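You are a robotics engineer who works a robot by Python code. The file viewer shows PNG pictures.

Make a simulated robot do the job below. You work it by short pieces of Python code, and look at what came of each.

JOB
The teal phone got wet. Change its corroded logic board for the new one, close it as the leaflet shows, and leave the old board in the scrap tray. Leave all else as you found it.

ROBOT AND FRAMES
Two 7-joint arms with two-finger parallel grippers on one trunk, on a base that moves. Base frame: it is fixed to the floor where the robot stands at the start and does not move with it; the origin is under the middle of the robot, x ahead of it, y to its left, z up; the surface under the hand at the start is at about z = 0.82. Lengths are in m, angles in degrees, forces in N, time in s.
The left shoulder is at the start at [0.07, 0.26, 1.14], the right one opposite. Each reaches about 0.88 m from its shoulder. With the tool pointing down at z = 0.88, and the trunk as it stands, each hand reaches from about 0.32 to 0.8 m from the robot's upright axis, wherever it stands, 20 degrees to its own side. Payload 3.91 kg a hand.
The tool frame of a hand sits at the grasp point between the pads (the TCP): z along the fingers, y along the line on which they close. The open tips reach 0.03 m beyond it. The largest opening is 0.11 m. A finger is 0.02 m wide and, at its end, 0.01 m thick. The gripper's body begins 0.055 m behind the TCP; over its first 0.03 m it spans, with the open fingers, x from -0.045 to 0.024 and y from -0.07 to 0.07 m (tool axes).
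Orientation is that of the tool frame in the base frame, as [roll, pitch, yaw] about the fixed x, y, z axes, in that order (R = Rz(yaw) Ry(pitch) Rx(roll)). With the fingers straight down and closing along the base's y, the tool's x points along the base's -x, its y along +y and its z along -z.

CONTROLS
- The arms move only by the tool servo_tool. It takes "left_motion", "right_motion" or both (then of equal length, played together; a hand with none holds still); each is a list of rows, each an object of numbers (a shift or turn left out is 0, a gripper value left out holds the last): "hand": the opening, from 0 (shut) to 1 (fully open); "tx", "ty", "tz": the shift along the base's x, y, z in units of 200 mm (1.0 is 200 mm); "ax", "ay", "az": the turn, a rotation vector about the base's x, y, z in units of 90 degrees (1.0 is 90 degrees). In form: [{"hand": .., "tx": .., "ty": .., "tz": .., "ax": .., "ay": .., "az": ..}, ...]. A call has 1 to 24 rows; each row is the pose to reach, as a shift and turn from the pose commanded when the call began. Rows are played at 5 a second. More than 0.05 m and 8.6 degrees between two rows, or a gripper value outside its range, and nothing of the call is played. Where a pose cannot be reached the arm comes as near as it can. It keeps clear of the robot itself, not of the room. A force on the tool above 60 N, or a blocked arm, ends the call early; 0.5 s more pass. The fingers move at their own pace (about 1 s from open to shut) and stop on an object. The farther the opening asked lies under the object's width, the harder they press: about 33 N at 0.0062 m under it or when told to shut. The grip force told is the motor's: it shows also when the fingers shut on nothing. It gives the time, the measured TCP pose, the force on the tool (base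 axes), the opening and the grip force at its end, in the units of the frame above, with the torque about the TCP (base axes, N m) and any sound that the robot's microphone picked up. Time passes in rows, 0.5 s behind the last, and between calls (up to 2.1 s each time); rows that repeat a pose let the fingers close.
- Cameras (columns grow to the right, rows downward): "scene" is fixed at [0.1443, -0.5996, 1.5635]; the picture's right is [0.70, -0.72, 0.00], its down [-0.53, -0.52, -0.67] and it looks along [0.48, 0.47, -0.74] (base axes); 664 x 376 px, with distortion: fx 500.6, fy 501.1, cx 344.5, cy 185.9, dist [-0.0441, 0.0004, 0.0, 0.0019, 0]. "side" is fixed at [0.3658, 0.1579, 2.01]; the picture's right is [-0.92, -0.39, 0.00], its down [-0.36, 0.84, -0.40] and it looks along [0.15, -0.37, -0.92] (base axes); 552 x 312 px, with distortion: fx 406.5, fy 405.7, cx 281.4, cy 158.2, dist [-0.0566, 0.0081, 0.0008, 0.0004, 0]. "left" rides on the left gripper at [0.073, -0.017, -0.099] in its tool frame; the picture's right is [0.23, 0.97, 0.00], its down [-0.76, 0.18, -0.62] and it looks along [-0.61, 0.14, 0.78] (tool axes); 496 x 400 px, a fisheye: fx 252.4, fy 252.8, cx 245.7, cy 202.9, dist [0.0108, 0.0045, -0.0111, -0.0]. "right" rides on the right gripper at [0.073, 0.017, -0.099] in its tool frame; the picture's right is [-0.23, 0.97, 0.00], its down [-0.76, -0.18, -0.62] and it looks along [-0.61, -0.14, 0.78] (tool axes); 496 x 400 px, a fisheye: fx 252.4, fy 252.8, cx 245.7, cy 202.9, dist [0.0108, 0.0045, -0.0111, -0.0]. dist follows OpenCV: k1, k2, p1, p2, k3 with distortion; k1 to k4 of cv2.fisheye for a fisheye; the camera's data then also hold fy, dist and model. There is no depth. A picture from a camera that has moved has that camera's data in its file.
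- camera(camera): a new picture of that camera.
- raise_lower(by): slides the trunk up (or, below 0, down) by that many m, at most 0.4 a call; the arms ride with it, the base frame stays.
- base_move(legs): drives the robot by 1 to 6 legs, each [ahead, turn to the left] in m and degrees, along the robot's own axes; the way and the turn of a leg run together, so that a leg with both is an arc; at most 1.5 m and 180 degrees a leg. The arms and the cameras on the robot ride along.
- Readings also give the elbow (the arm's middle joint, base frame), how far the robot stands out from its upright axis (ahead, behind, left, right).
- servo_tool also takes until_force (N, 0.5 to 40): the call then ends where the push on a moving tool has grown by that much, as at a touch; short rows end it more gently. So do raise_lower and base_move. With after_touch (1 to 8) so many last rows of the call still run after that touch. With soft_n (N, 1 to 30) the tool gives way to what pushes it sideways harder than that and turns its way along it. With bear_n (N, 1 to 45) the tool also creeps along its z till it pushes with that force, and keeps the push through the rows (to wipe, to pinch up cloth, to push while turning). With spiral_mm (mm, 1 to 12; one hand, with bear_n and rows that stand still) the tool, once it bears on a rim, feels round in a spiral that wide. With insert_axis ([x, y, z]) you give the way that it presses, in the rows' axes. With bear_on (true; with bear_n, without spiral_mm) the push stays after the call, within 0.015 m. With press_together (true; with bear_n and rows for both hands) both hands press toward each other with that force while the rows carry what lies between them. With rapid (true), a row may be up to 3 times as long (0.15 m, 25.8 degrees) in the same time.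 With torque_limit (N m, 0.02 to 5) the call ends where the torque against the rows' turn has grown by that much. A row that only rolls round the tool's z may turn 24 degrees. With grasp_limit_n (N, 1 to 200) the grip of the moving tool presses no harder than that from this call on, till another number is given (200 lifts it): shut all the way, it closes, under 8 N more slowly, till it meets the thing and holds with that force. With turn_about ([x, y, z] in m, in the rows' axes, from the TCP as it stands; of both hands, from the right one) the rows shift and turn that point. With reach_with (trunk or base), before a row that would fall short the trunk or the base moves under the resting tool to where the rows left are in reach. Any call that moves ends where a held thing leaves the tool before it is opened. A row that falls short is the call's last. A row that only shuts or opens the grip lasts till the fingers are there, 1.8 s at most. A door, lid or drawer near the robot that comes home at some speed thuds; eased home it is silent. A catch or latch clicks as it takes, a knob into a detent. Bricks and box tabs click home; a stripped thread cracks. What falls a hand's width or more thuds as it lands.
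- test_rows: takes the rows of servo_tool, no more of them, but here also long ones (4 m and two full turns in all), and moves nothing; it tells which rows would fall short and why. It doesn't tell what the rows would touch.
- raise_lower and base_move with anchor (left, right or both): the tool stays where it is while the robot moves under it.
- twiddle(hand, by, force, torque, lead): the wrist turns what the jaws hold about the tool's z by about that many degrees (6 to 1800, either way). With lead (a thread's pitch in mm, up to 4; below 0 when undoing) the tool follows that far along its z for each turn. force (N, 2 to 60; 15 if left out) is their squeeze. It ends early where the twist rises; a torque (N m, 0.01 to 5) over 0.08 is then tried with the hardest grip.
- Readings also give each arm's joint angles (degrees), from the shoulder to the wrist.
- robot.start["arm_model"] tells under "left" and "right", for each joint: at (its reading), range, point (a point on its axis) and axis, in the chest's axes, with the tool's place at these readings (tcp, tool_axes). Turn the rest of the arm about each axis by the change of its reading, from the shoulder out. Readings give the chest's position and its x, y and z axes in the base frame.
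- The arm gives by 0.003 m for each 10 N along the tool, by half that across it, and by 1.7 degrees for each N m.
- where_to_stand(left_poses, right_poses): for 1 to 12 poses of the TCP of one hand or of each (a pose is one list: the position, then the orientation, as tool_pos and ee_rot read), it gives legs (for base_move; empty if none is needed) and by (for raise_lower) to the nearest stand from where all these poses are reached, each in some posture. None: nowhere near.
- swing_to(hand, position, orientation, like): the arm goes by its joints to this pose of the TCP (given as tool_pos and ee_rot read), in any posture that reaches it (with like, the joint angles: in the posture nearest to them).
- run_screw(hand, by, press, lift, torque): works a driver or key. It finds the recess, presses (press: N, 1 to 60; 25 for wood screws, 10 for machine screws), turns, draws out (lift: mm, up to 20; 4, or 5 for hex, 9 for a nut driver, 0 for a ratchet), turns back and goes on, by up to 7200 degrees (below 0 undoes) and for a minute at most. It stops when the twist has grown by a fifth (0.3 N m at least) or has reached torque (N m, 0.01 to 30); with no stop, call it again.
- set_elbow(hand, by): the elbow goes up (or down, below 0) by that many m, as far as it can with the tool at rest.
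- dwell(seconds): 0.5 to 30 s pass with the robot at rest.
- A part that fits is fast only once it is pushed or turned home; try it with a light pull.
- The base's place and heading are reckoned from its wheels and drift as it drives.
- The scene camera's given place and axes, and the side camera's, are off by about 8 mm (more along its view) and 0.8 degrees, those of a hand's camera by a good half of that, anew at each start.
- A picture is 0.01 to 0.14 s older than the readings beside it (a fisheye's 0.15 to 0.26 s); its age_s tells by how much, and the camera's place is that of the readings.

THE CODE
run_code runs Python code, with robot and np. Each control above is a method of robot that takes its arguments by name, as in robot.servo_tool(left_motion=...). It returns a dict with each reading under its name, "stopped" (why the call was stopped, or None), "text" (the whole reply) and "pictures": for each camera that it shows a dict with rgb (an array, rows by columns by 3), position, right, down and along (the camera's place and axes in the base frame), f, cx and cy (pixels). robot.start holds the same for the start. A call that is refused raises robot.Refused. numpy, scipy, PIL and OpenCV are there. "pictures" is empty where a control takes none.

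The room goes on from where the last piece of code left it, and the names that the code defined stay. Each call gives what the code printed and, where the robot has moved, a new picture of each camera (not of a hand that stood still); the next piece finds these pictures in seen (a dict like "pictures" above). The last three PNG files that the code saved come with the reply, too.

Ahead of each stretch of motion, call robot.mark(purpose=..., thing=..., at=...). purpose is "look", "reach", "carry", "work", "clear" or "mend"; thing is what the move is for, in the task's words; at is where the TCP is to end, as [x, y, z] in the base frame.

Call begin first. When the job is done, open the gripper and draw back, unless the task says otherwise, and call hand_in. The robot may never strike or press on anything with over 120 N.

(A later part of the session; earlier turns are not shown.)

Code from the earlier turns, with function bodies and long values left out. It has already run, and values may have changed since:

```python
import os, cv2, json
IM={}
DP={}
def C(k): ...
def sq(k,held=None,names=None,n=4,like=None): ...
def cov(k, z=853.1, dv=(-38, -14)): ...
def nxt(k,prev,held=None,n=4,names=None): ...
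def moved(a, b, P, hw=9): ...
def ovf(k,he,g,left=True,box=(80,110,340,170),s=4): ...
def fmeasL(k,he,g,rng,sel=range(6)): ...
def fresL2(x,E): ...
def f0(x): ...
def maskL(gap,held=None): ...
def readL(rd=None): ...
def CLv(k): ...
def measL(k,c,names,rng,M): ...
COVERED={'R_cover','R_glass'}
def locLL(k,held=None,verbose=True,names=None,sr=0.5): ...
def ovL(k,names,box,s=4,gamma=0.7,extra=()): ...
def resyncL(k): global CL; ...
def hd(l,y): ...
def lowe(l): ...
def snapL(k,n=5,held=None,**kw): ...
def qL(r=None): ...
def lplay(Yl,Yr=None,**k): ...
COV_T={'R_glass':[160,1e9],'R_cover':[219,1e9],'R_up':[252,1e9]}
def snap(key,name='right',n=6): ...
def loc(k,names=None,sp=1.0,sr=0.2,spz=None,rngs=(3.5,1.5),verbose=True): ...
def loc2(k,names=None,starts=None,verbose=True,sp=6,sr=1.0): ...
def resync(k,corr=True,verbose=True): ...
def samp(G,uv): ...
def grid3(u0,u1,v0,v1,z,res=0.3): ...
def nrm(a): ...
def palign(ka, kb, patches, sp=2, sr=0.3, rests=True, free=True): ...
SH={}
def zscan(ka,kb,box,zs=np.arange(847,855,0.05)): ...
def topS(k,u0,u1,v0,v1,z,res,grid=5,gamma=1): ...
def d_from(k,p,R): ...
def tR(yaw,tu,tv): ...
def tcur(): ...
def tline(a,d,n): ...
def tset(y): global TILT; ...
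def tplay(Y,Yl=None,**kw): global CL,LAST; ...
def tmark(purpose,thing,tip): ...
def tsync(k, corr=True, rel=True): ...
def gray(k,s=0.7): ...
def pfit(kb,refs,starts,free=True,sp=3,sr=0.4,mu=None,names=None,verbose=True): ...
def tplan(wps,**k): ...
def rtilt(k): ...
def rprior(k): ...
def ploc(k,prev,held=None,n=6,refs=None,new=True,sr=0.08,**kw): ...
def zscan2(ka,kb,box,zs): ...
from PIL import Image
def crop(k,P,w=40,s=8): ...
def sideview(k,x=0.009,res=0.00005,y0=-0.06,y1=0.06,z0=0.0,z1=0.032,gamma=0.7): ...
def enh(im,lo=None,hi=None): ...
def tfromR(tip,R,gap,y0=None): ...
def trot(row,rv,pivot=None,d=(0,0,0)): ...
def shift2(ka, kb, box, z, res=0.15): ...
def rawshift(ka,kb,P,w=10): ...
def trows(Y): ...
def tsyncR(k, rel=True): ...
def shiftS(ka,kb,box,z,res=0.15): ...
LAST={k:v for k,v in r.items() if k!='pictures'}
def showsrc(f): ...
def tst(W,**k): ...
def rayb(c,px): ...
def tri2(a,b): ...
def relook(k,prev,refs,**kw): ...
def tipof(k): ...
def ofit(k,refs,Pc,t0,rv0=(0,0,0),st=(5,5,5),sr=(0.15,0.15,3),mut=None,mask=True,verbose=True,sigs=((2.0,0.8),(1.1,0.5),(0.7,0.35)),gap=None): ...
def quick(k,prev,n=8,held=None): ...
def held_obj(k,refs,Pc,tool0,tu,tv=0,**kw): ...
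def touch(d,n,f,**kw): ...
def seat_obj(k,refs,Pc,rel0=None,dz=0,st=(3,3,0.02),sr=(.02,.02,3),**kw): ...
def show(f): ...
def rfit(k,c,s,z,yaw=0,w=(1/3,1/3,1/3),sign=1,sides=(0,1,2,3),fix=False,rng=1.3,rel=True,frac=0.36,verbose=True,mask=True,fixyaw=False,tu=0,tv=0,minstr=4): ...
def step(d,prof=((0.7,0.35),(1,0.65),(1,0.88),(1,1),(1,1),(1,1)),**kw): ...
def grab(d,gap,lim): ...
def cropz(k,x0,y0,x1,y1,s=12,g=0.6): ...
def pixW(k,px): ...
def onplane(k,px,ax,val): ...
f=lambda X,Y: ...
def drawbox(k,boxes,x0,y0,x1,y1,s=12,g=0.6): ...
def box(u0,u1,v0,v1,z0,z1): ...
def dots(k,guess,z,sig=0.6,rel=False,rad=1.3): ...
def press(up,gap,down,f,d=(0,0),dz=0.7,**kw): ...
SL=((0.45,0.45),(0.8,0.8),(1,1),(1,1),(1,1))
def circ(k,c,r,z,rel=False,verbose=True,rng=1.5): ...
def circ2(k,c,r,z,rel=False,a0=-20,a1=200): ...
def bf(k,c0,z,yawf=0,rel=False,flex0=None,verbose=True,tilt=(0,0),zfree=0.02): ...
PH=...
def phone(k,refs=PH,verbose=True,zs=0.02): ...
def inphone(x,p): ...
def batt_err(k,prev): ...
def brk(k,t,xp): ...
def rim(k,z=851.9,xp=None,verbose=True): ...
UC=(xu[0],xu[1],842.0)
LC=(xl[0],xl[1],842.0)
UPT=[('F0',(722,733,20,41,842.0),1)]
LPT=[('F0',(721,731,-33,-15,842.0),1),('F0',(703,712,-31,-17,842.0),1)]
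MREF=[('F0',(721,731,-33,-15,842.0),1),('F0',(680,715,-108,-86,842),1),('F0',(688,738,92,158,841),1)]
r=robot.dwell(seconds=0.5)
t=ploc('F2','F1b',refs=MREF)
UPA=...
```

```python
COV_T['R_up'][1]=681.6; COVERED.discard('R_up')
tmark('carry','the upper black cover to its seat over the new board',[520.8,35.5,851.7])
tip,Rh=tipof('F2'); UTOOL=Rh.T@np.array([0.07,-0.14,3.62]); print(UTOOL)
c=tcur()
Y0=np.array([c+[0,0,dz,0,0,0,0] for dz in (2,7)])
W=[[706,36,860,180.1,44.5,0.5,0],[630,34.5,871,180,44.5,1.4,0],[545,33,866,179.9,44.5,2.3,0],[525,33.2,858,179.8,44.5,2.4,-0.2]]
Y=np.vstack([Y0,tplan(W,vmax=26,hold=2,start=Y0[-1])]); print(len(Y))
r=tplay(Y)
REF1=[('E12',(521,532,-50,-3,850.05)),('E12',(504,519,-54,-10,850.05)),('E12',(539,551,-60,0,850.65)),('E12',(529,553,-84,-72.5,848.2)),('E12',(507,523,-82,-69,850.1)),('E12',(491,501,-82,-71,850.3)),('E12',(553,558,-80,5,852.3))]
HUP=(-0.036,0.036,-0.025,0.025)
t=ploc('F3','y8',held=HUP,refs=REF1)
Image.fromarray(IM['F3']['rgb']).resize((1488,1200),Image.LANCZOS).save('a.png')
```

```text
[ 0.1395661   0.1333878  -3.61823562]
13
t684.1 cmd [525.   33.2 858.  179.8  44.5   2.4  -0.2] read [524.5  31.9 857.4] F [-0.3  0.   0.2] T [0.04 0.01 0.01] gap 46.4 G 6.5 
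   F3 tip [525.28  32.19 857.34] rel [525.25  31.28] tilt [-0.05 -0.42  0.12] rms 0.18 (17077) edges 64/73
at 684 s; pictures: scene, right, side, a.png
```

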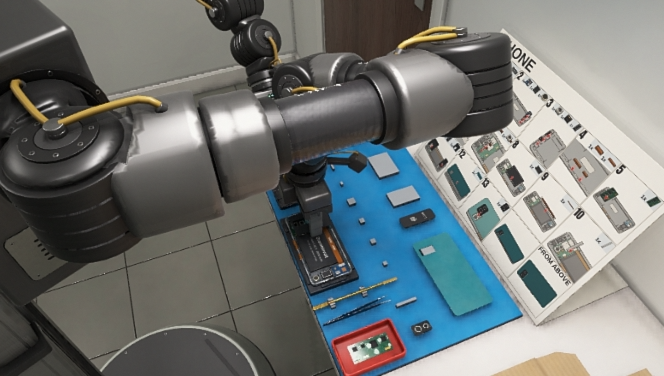

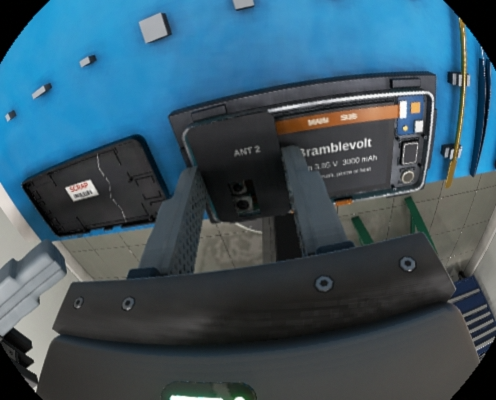

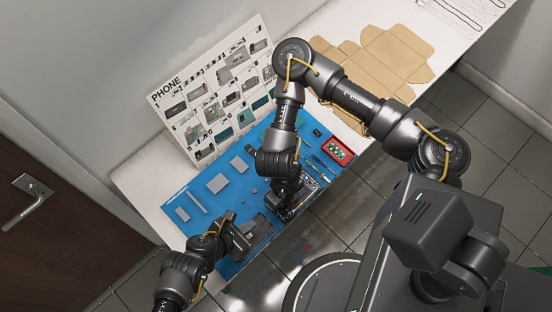

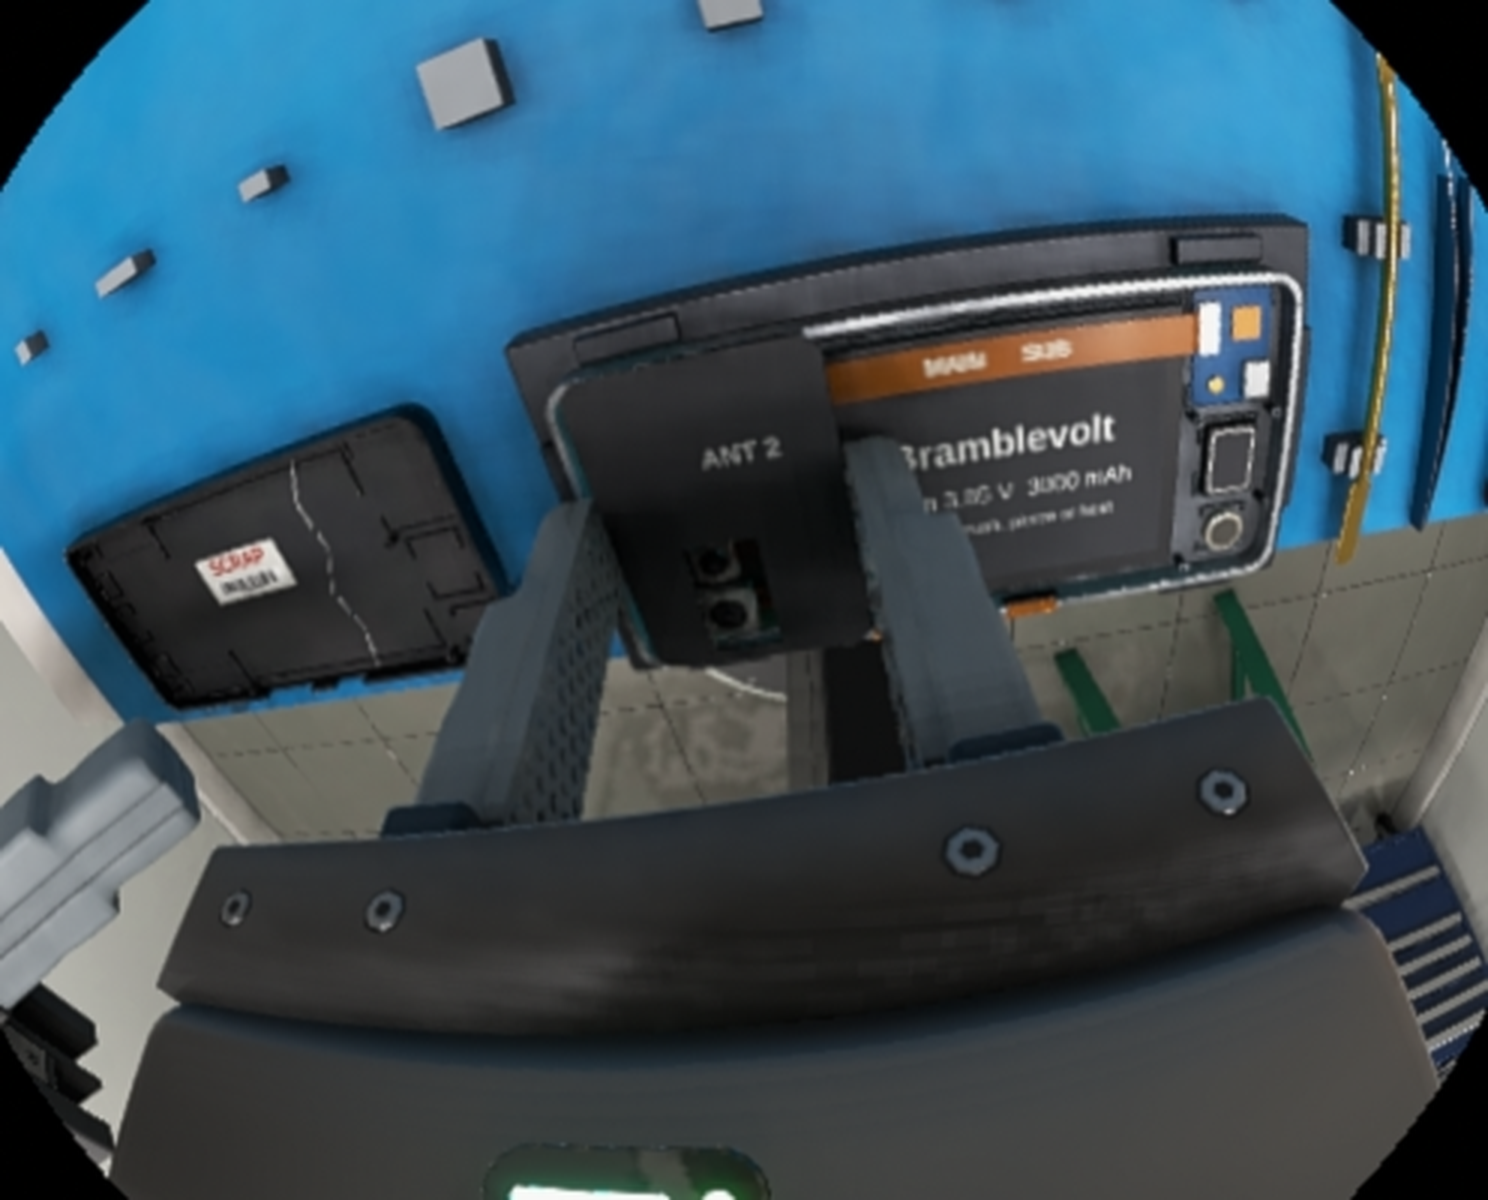

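```python
def pixshift(ka,kb,box):
    x0,y0,x1,y1=box; A=IM[ka]['rgb'].astype(np.float32).mean(2)[y0:y1,x0:x1]; B=IM[kb]['rgb'].astype(np.float32).mean(2)[y0:y1,x0:x1]
    hp=lambda I:I-cv2.GaussianBlur(I,(0,0),3); W_=np.eye(2,3,dtype=np.float32)
    cc,W_=cv2.findTransformECC(hp(A),hp(B),W_,cv2.MOTION_TRANSLATION,(3,50,1e-5),None,1); return W_[:,2].round(2),round(cc,2)
print(pixshift('F2','F3',(226,140,268,164)))
USEAT=np.array([520.85,35.35]); LSEAT=np.array([520.9,-75.75]); RIMC=np.array([520.85,-14.6])
def cov_err(k,tool,seat,yaw_in):
    tip,Rh=tipof(k); p=tip+Rh@tool; xp=phone(k,refs=PH[:3]+REF1[:3],verbose=False); xr=rim(k,852.3,xp=xp)
    yaw=tcur()[3]-180+DP[k][5]+yaw_in
    print('     cover err',(inphone(xp,p)[:2]-seat).round(2),'top %.2f'%p[2],'yaw %.2f (rim %.2f)'%(yaw-xp[5],yaw-xr[2]))
cov_err('F3',UTOOL,USEAT,0.09)
```

```text
(array([0.01, 0.  ], dtype=float32), 0.99)
   F3 rim c [520.77 -13.69] yaw 0.06 size [ 69.67 149.  ] n [42, 0, 16, 27] mad 0.04 in phone frame [520.7 -14.6] yaw 0.14
     cover err [ 4.39 -4.35] top 860.95 yaw 0.09 (rim -0.05)
at 684 s; pictures: none, as the robot has not moved
```

```python
r=step([-2.9,2.7,-3.5],prof=SL)
t=ploc('F4','F3',held=HUP,refs=REF1); cov_err('F4',UTOOL,USEAT,0.09)
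```

```text
t685.2 cmd [522.1  35.9 854.5 179.8  44.5   2.4  -0.2] read [522.5  34.2 854.6] F [-0.1  0.   0.2] T [0.01 0.   0.  ] gap 46.4 G 7.0 
   F4 tip [523.22  34.75 853.85] rel [523.1   33.85] tilt [-0.07 -0.44  0.17] rms 0.21 (17626) edges 57/64
   F4 rim c [520.84 -13.66] yaw 0.09 size [ 69.7 149. ] n [43, 0, 18, 27] mad 0.04 in phone frame [520.68 -14.56] yaw 0.16
     cover err [ 2.25 -1.77] top 857.46 yaw 0.13 (rim -0.03)
at 685 s; pictures: scene, right, side
```

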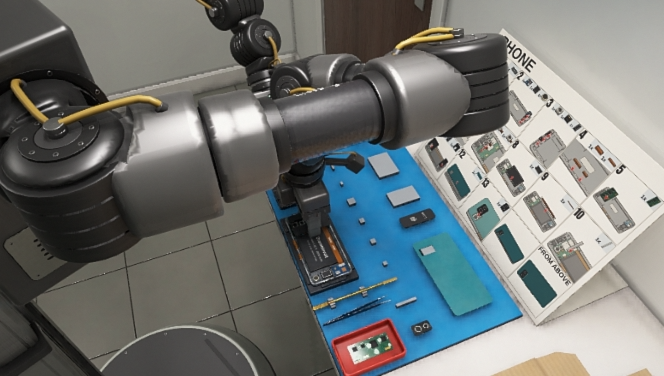

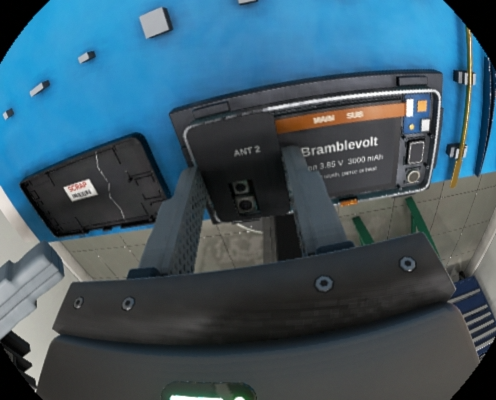

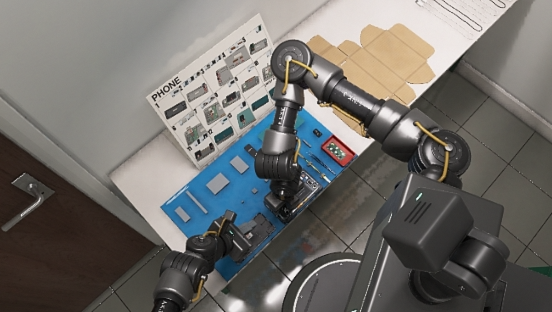

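```python
r=step([-2.15,1.2,-1.8],prof=((0.6,0.4),(1,0.75),(1,1),(1,1),(1,1)))
t=ploc('F5','F4',held=HUP,refs=REF1); cov_err('F5',UTOOL,USEAT,0.09)
```

```text
t686.3 cmd [520.   37.1 852.7 179.8  44.5   2.4  -0.2] read [519.8  37.1 851.8] F [0.1 0.2 0.1] T [0.01 0.   0.  ] gap 46.4 G 6.3 
   F5 tip [520.6   37.65 852.28] rel [520.32  36.57] tilt [-0.07 -0.14  0.2 ] rms 0.24 (18149) edges 47/57
   F5 rim c [520.86 -13.49] yaw 0.12 size [ 69.98 149.  ] n [45, 0, 20, 27] mad 0.06 in phone frame [520.56 -14.57] yaw 0.17
     cover err [-0.49  0.94] top 855.89 yaw 0.14 (rim -0.03)
at 686 s; pictures: scene, right, side
```

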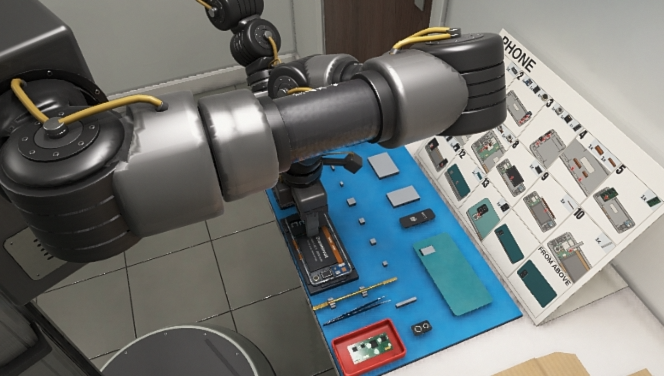

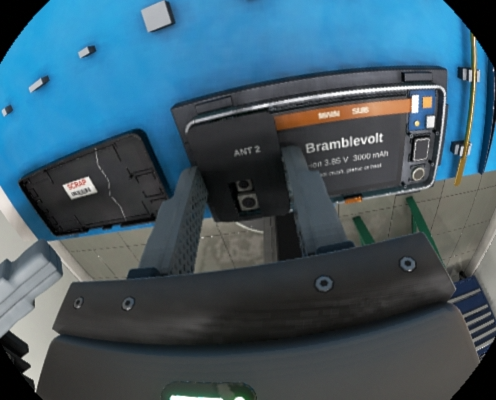

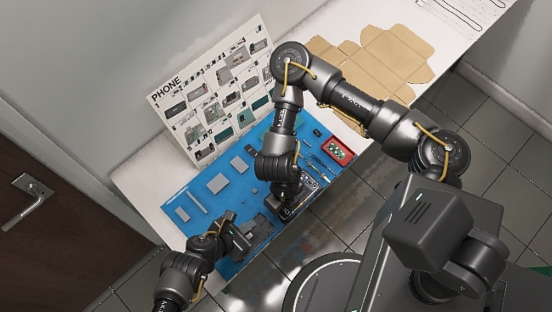

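```python
r=step([-0.1,-0.55,-0.4],prof=((1,1),(1,1),(1,1)))
t=ploc('F6','F5',held=HUP,refs=REF1); cov_err('F6',UTOOL,USEAT,0.09)
```

```text
t687.0 cmd [519.8  36.6 852.3 179.8  44.5   2.4  -0.2] read [519.9  35.6 851.9] F [0.1 0.2 0.2] T [-0.03 -0.01  0.  ] gap 46.4 G 6.8 
   F6 tip [520.2   36.41 852.17] rel [520.06  35.57] tilt [-0.06 -0.35  0.2 ] rms 0.22 (18055) edges 52/58
   F6 rim c [520.8  -13.74] yaw 0.11 size [ 69.81 149.  ] n [44, 0, 19, 27] mad 0.04 in phone frame [520.62 -14.59] yaw 0.15
     cover err [-0.76 -0.07] top 855.78 yaw 0.13 (rim -0.02)
at 687 s; pictures: scene, side
```

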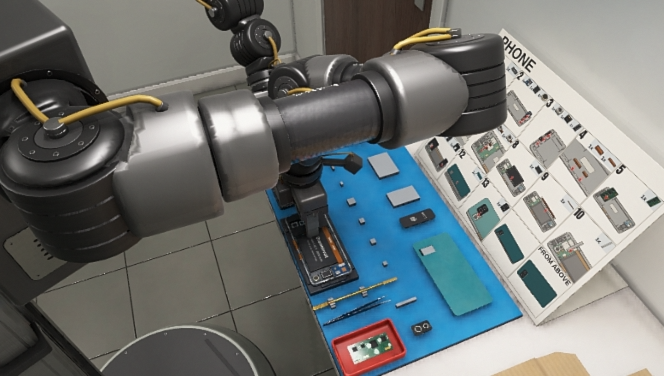

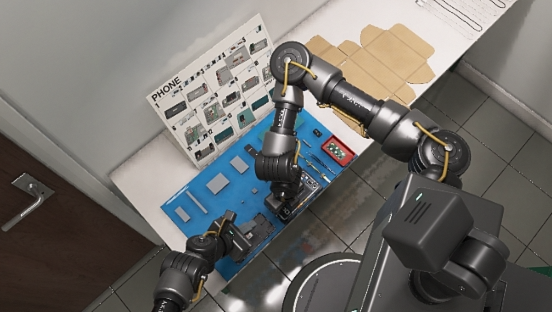

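```python
import inspect
print(tcur())
print(cov_err('F6',UTOOL,USEAT,0.09))
print(UTOOL, HUP, SL)
```

```text
[519.85  36.55 852.3  179.8   44.5    2.4   -0.2 ]
   F6 rim c [520.8  -13.74] yaw 0.11 size [ 69.81 149.  ] n [44, 0, 19, 27] mad 0.04 in phone frame [520.62 -14.59] yaw 0.15
     cover err [-0.76 -0.07] top 855.78 yaw 0.13 (rim -0.02)
None
[ 0.1395661   0.1333878  -3.61823562] (-0.036, 0.036, -0.025, 0.025) ((0.45, 0.45), (0.8, 0.8), (1, 1), (1, 1), (1, 1))
at 687 s; pictures: none, as the robot has not moved
```

```python
tmark('carry','upper cover',[520.4,36.6,851.9])
r=step([0.55,0.05,-0.4,0,0,0,0])
print(r['stopped'], r.get('force'))
t=ploc('F7','F6',held=HUP,refs=REF1); print(t)
cov_err('F7',UTOOL,USEAT,0.09)
```

```text
t688.3 cmd [520.4  36.6 851.9 179.8  44.5   2.4  -0.2] read [519.8  34.7 851.3] F [-0.1 -0.   0.1] T [-0.05 -0.   -0.02] gap 46.4 G 6.5 
None None
   F7 tip [521.54  36.28 851.71] rel [521.32  35.28] tilt [-0.07 -0.26  0.16] rms 0.22 (17908) edges 54/62
[521.54159271  36.28444953 851.71413409]
   F7 rim c [520.89 -13.55] yaw 0.11 size [ 69.81 149.  ] n [44, 0, 19, 27] mad 0.04 in phone frame [520.62 -14.56] yaw 0.19
     cover err [ 0.46 -0.35] top 855.32 yaw 0.14 (rim -0.06)
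at 688 s; pictures: scene, side
```

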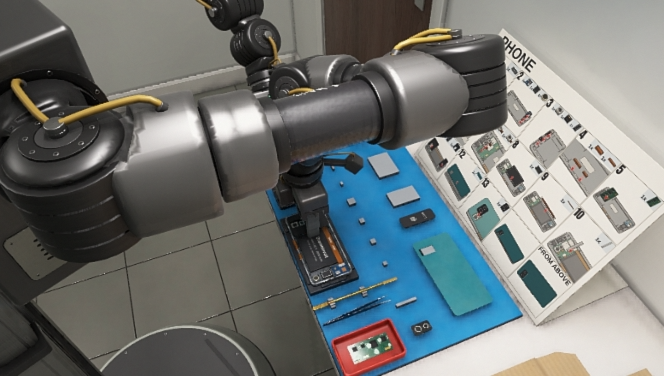

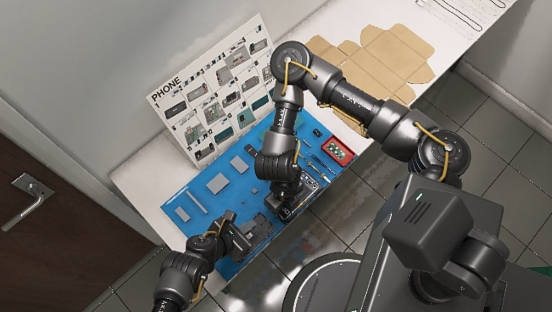

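```python
import cv2
from PIL import Image
for k in ['F5','F6','F7']:
    try: print(k,tipof(k)[0], DP[k])
    except Exception as e: print(k,e)
```

```text
F5 [520.59855253  37.65064589 852.28030974] [ 0.59222443  0.57969714 -0.41874981 -0.06754379 -0.13730807  0.19603311]
F6 [520.19692161  36.41358059 852.16702253] [ 0.19684059 -0.11071006 -0.13288823 -0.06024586 -0.35237139  0.19588007]
F7 [521.54159271  36.28444953 851.71413409] [ 1.03080568 -0.28326705 -0.18516634 -0.07496673 -0.26073341  0.16013232]
at 688 s; pictures: none, as the robot has not moved
```

```python
Image.fromarray(cv2.resize(IM['F7']['rgb'].astype(np.uint8),None,fx=3,fy=3,interpolation=cv2.INTER_CUBIC)).save('a.png')
a=topS('F7',478,565,0,70,855.3,0.08,gamma=0.7); Image.fromarray(a).save('b.png')
a=topS('F7',478,565,0,70,852.3,0.08,gamma=0.7); Image.fromarray(a).save('c.png')
print(np.array(C('F7')['position'])*1000, SH.get('F7'))
```

```text
[592.48782575  11.85998815 975.40869382] [0.22569776 1.00370188]
at 688 s; pictures: a.png, b.png, c.png
```

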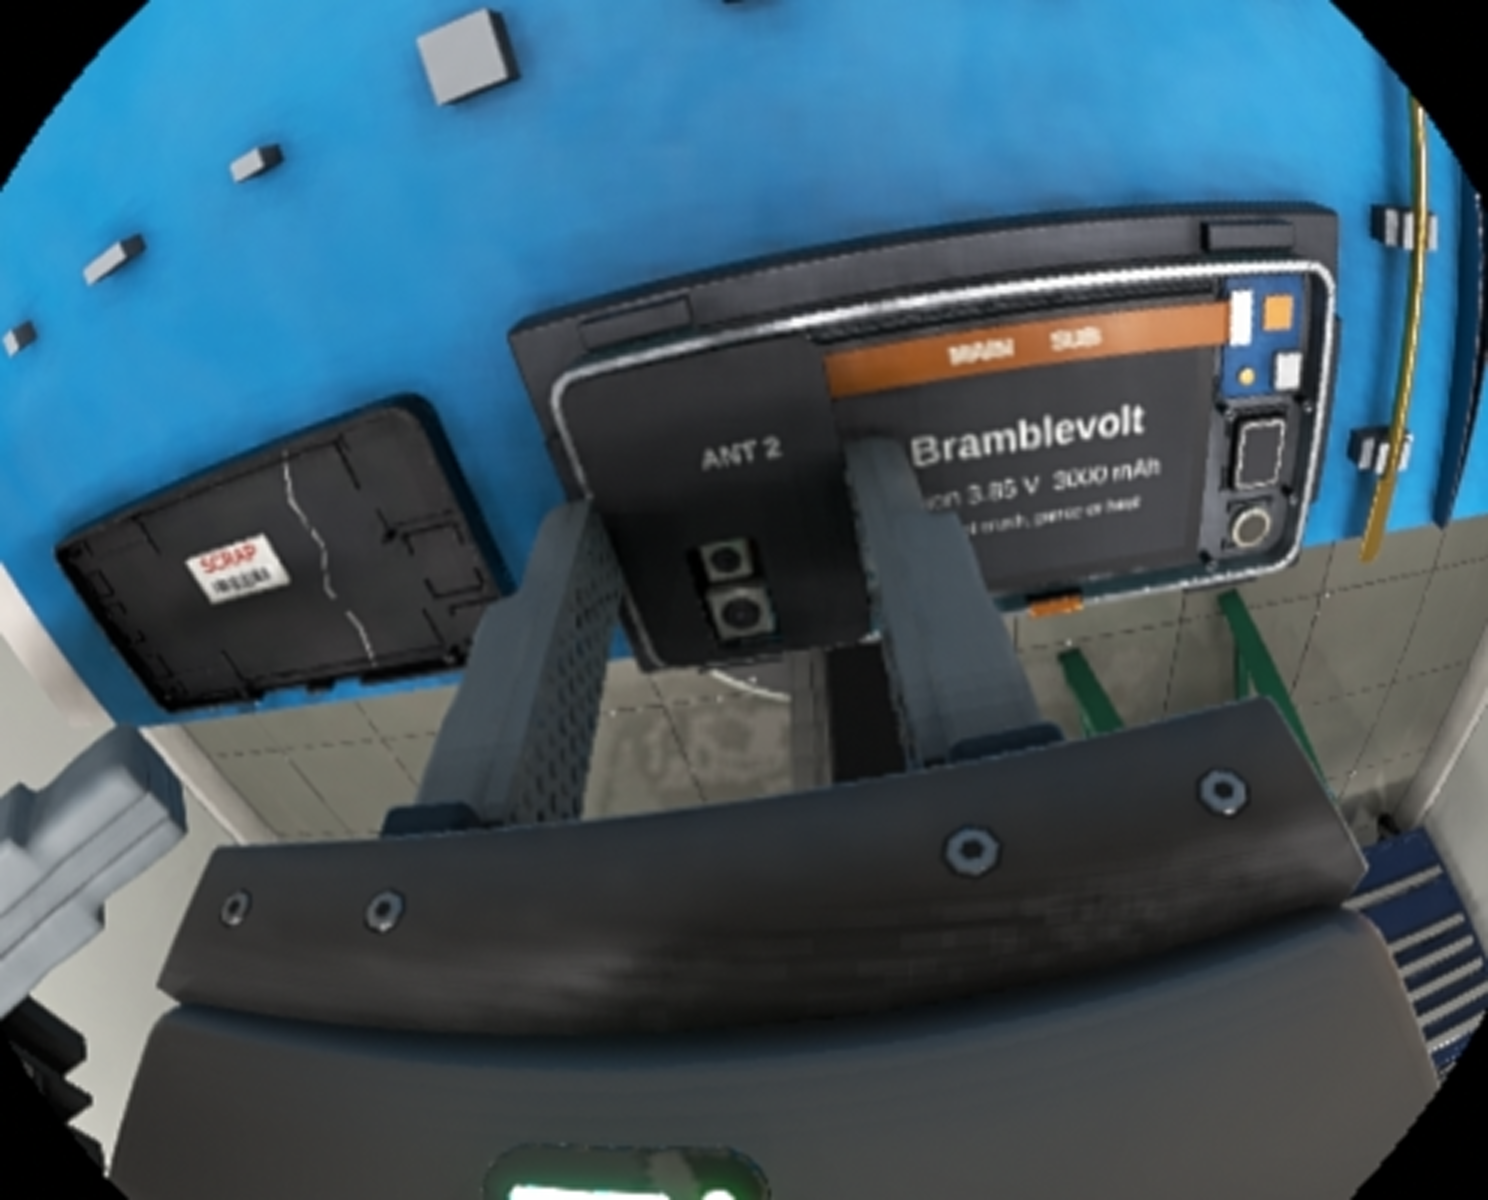

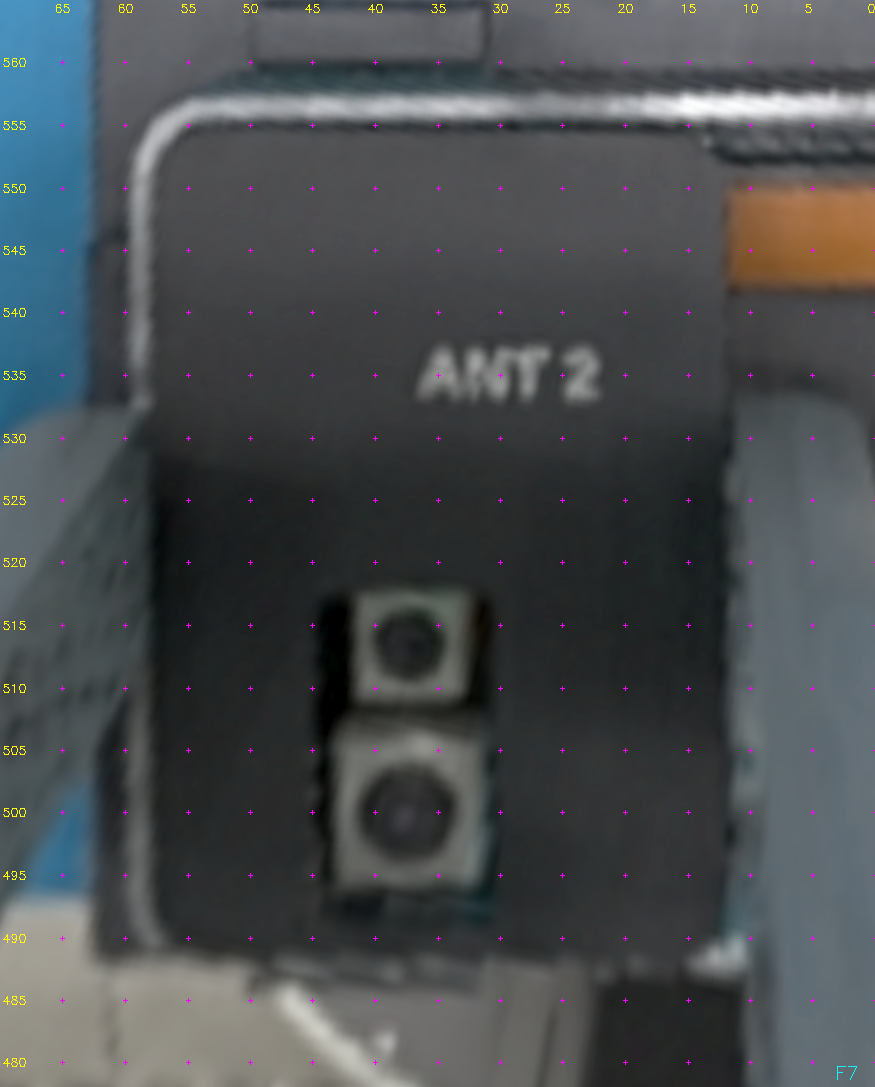

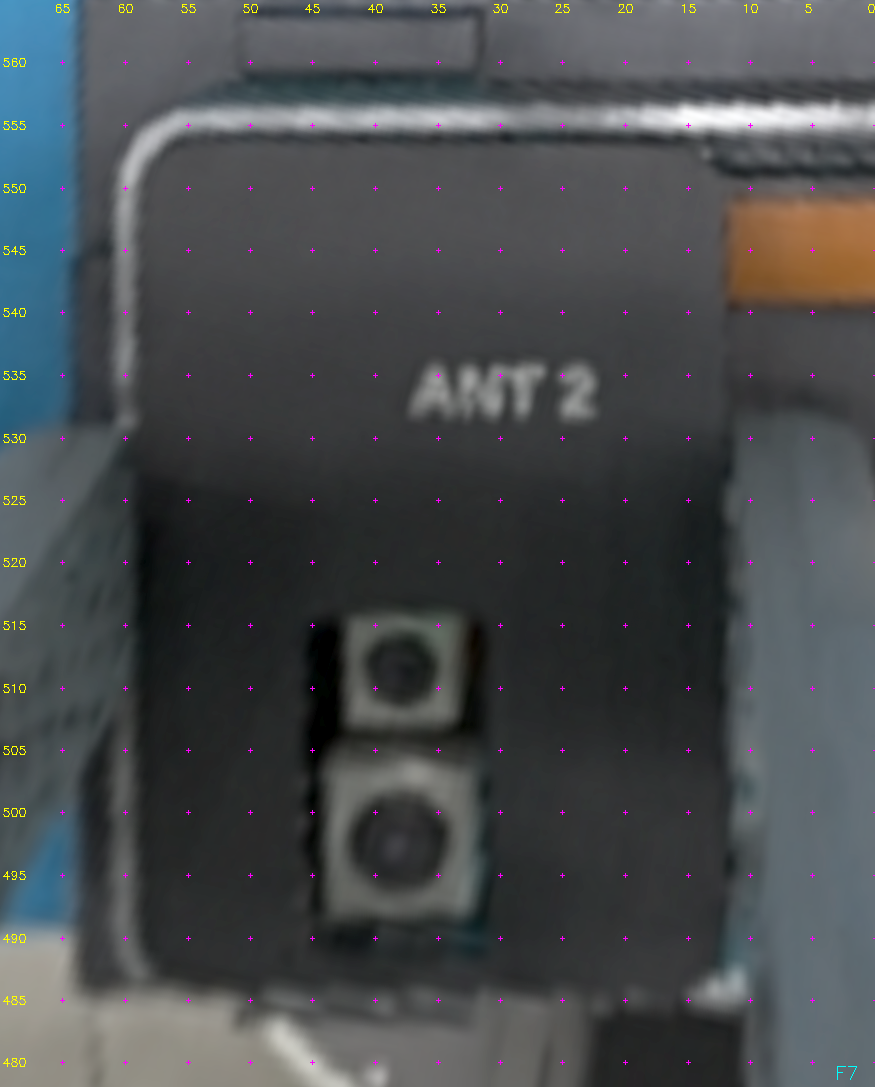

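```python
r=step([-0.25,0.15,-0.1,0,0,0,0])
t=ploc('F8','F7',held=HUP,refs=REF1); print(t)
cov_err('F8',UTOOL,USEAT,0.09)
```

```text
t689.6 cmd [520.2  36.8 851.8 179.8  44.5   2.4  -0.2] read [519.8  34.7 851.4] F [ 0.  -0.  -0.1] T [-0.01 -0.03  0.01] gap 46.4 G 7.5 
   F8 tip [521.49  36.31 851.76] rel [521.26  35.32] tilt [-0.08 -0.28  0.19] rms 0.21 (17914) edges 54/62
[521.4856119   36.30525396 851.76427964]
   F8 rim c [520.89 -13.59] yaw 0.11 size [ 69.8 149. ] n [44, 0, 19, 27] mad 0.05 in phone frame [520.62 -14.58] yaw 0.19
     cover err [ 0.41 -0.31] top 855.38 yaw 0.15 (rim -0.03)
at 690 s; pictures: scene, side
```

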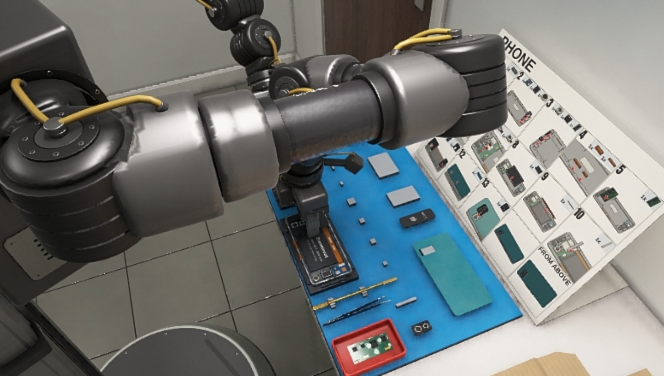

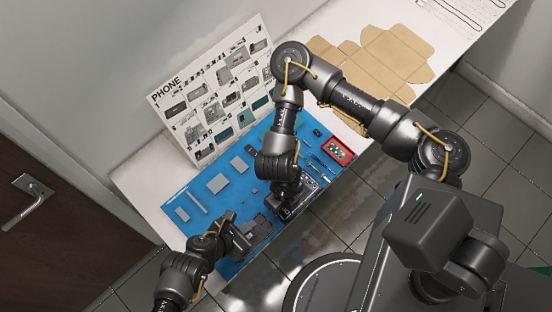

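```python
r=step([-0.3,0.1,0,0,0,0,0])
t=ploc('F9','F8',held=HUP,refs=REF1); print(t)
cov_err('F9',UTOOL,USEAT,0.09)
```

```text
t690.9 cmd [519.8  36.9 851.8 179.8  44.5   2.4  -0.2] read [519.8  34.7 851.4] F [-0.1 -0.2  0.1] T [ 0.    0.02 -0.02] gap 46.4 G 7.0 
   F9 tip [521.5   36.32 851.75] rel [521.26  35.3 ] tilt [-0.08 -0.25  0.18] rms 0.21 (17917) edges 53/62
[521.50423326  36.31956946 851.74931487]
   F9 rim c [520.91 -13.55] yaw 0.11 size [ 69.8 149. ] n [44, 0, 19, 27] mad 0.04 in phone frame [520.62 -14.57] yaw 0.19
     cover err [ 0.41 -0.34] top 855.36 yaw 0.16 (rim -0.04)
at 691 s; pictures: scene, side
```

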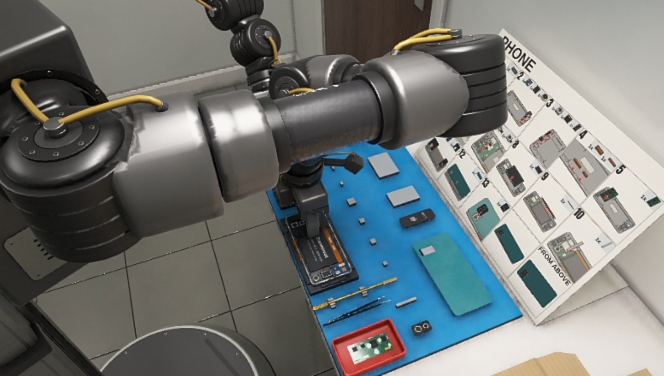

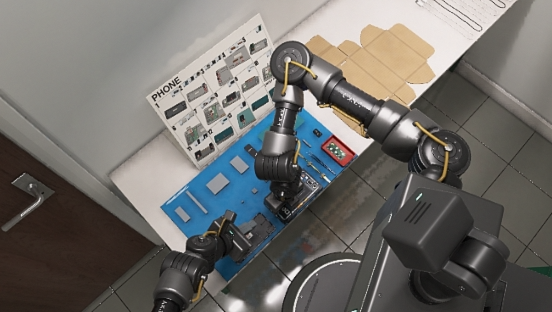

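```python
tmark('clear','upper cover',[519.9,36.9,856])
c=tcur()
Y=np.array([c+[0,0,0,0,6.5,0,0]]*4+[c+[0.2,0,1.2,0,6.5,-0.5,0],c+[0.5,0,3,0,6.5,-1.3,0],c+[0.7,0,4.2,0,6.5,-2.4,0.2],c+[0.7,0,4.2,0,6.5,-2.4,0.2]])
r=tplay(Y,grasp_limit_n=200)
t=ploc('F10','F9',held=HUP,refs=REF1); print(t)
xp=phone('F10',refs=PH[:3]+REF1[:3],verbose=False); xr=rim('F10',852.3,xp=xp)
Image.fromarray(cv2.resize(IM['F10']['rgb'].astype(np.uint8),None,fx=3,fy=3,interpolation=cv2.INTER_CUBIC)).save('a.png')
a=topS('F10',478,565,0,70,852.3,0.08,gamma=0.7); Image.fromarray(a).save('c.png')
print(UC, type(UPT))
```

```text
t693.1 cmd [520.6  36.9 856.  179.8  51.    0.   -0. ] read [520.2  36.4 856. ] F [0.5 0.7 0.5] T [-0.01 -0.02  0.  ] gap 51.4 G 0.0 
   F10 tip [521.1   36.59 856.42] rel [520.96  36.05] tilt [ 0.11 -0.19  0.13] rms 0.26 (17645) edges 55/62
[521.09707637  36.59351224 856.41613796]
   F10 rim c [520.8  -14.09] yaw 0.13 size [ 69.78 149.  ] n [44, 0, 17, 27] mad 0.05 in phone frame [520.63 -14.64] yaw 0.20
(np.float64(713.6180665712524), np.float64(36.51583602399563), 842.0) <class 'list'>
at 693 s; pictures: scene, right, side, a.png, c.png
```

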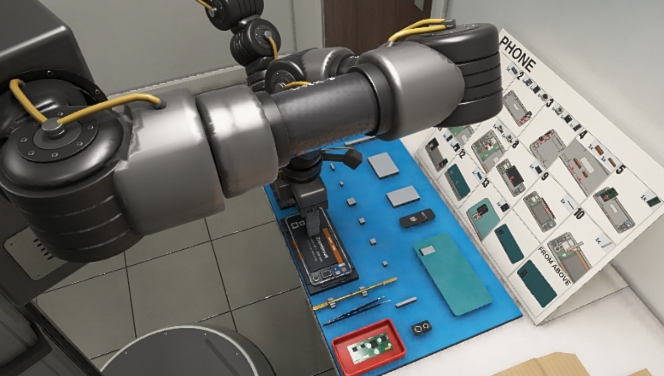

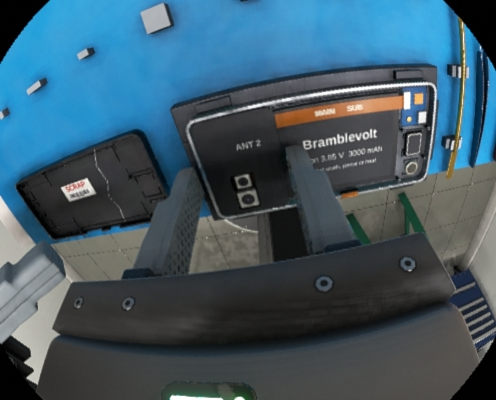

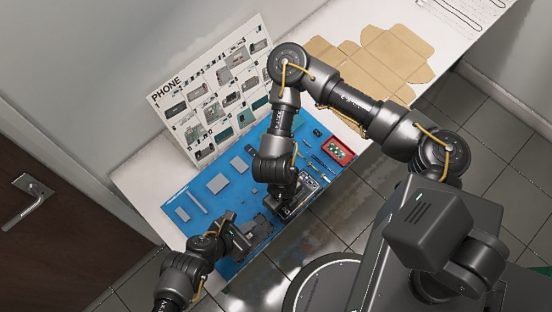

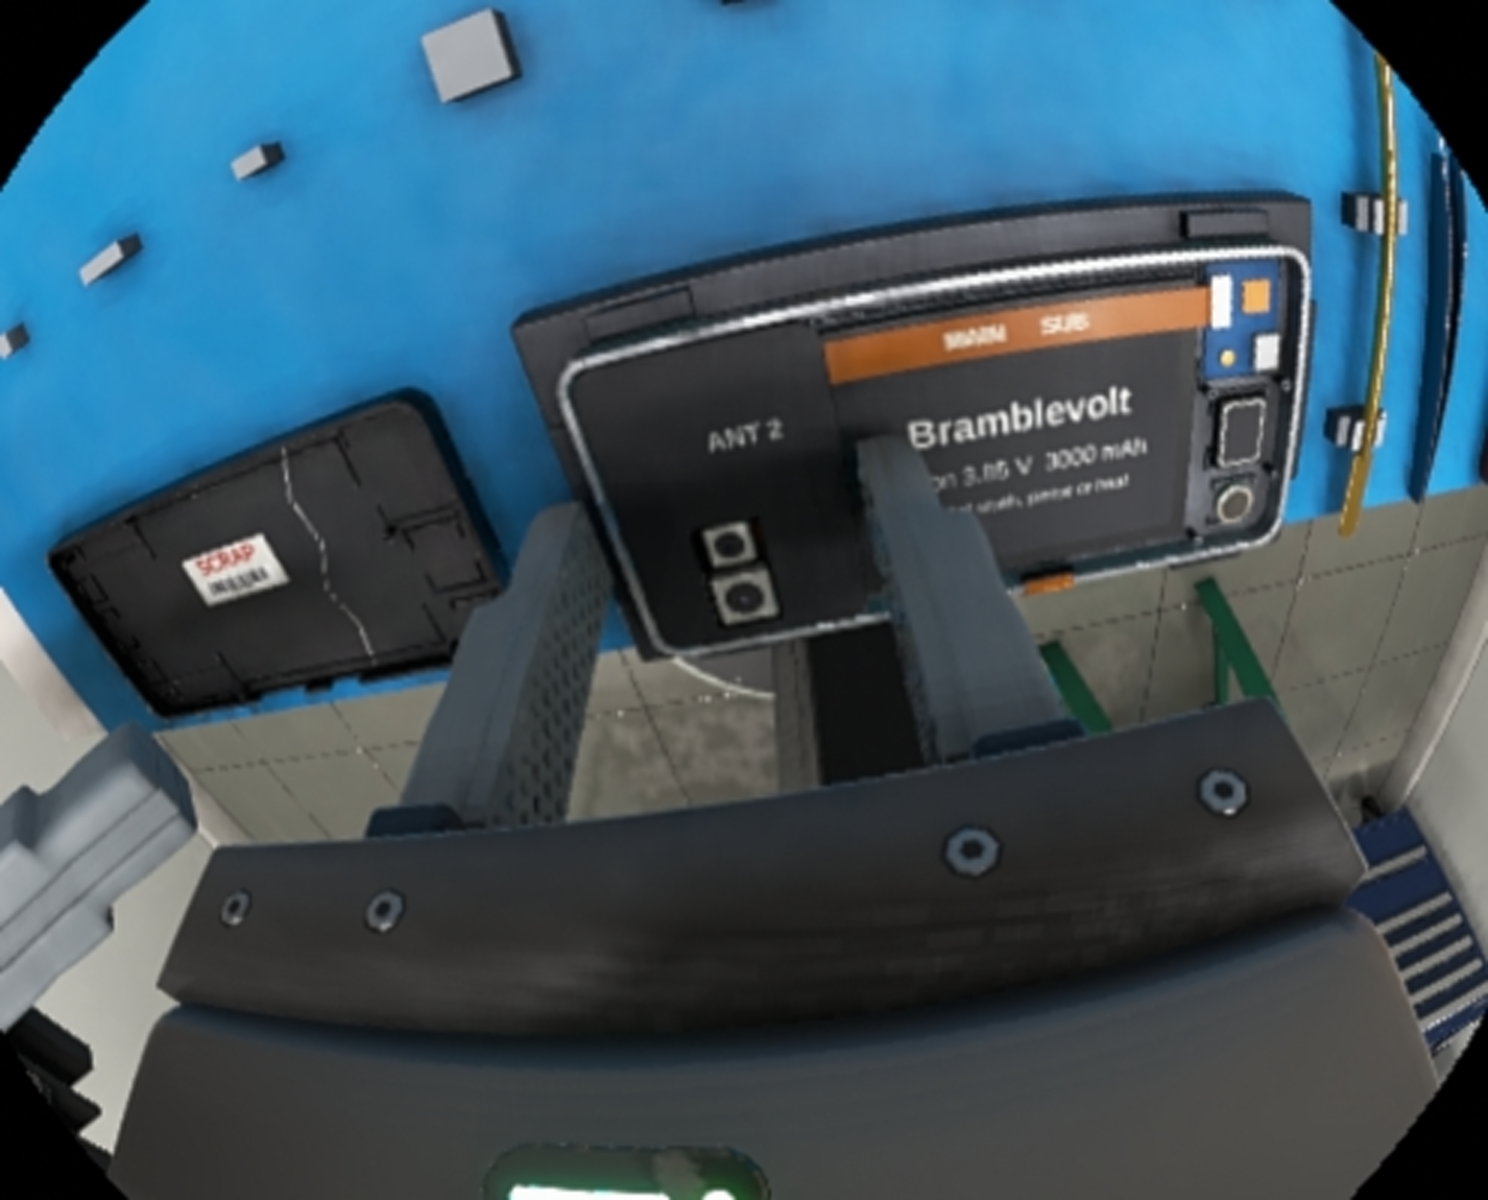

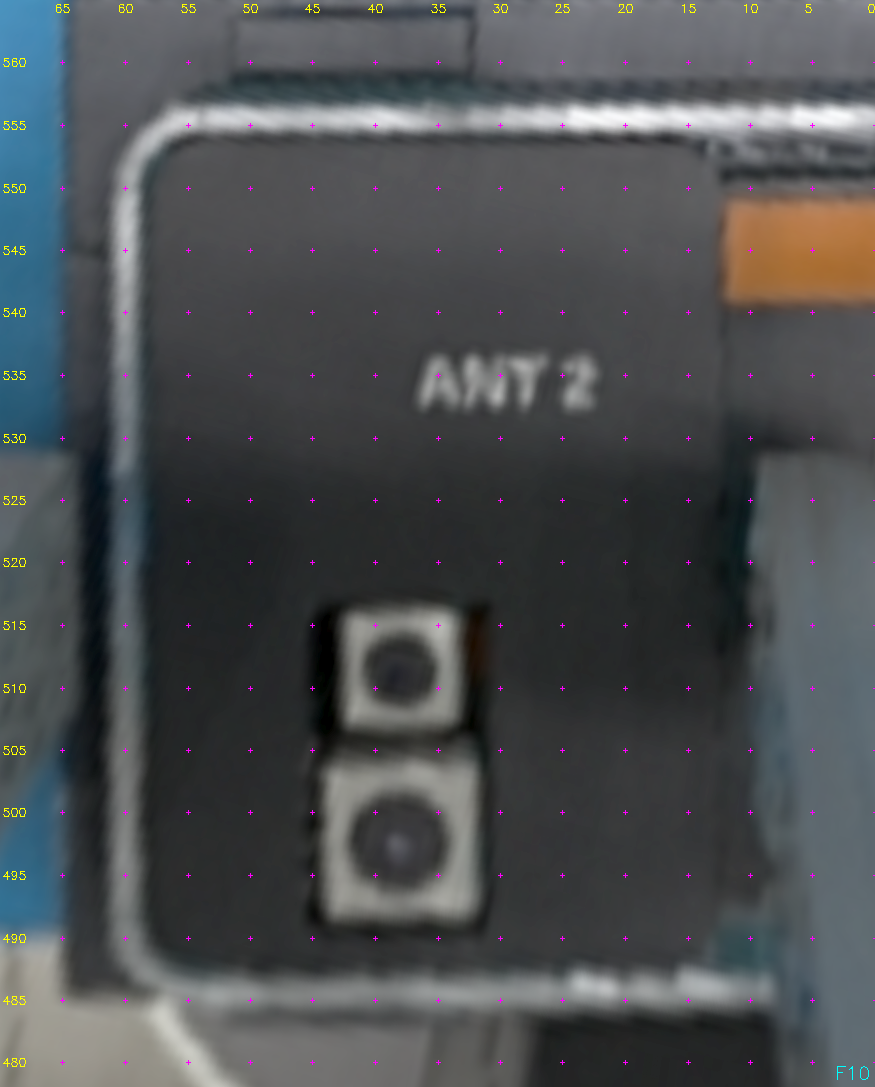

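```python
x=ofit('F10',UPT,UC,[521.1,35.8,852.2],st=(3,3,1),sr=(0.3,0.3,2))
print(inphone(xp,x[:3])[:2]-USEAT, x[5]-xp[5])
print(UPT,LPT,LC)
```

```text
F10 obj [521.26  35.92 853.68] rot [-0.01  0.03 -1.1 ] obj-tip [ 0.16 -0.67 -2.74] tool [0.16 0.68 2.74] rms 0.41 n 1952/1
[0.17799544 0.02186701] -1.0333380023701775
[('F0', (722, 733, 20, 41, 842.0), 1)] [('F0', (721, 731, -33, -15, 842.0), 1), ('F0', (703, 712, -31, -17, 842.0), 1)] (np.float64(712.3649094433416), np.float64(-23.593696657700296), 842.0)
at 693 s; pictures: none, as the robot has not moved
```

```python
tmark('work','upper cover',[521,36.4,852])
c=tcur()
g=np.array([520.7,36.4,855.0,179.8,22,0,0])
Y=np.array([[520.6,36.8,856,179.8,22,0,0],[520.6,36.6,855.8,179.8,22,0,0],[520.7,36.5,855.4,179.8,22,0,0],g])
r=tplay(Y)
r=touch([0,0,-0.7],9,6)
print(r['text'][-600:])
```

```text
t694.6 cmd [520.7  36.4 855.  179.8  22.    0.    0. ] read [520.4  37.1 853.8] F [ 0.3 -0.7  0.4] T [-0.01 -0.02 -0.02] gap 22.5 G 0.1 
t696.8 cmd [520.7  36.4 848.7 179.8  22.    0.    0. ] read [520.1  36.5 852.6] F [-0.1 -0.  -0.2] T [-0.   -0.02 -0.01] gap 22.5 G 0.1 HEARD snap
   > stopped in row 8 (right hand): the force on the tool changed by as much as was asked; the commanded pose now lies on the row's line, as far along as the tool got
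STOPPED
   cmd now [520.7   36.4  849.89 179.8   22.     0.     0.  ]

right_joint angles: [88.3, 21.2, -117.6, 125.5, -67.7, -17.9, 34.3]
right_elbow: [0.552, -0.3706, 1.2351]
right joints allow a turn about the tool's z of: [130.0, -200.0]
trunk travel left (down, up): [-0.771, 0.169]
robot x, y, heading: [0.1216, -0.0024, 0.1]
stands out: [0.532, 0.284, 0.399, 0.445]
chest position: [0.12, 0.0002, 1.2602]
chest axes: [[1.0, -0.0001, -0.0001], [0.0001, 1.0, 0.0001], [0.0001, -0.0001, 1.0]]
heard: snap
stopped in row 8 (right hand): the force on the tool changed by as much as was asked; the commanded pose now lies on the row's line, as far along as the tool got
at 697 s; pictures: scene, right, side
```

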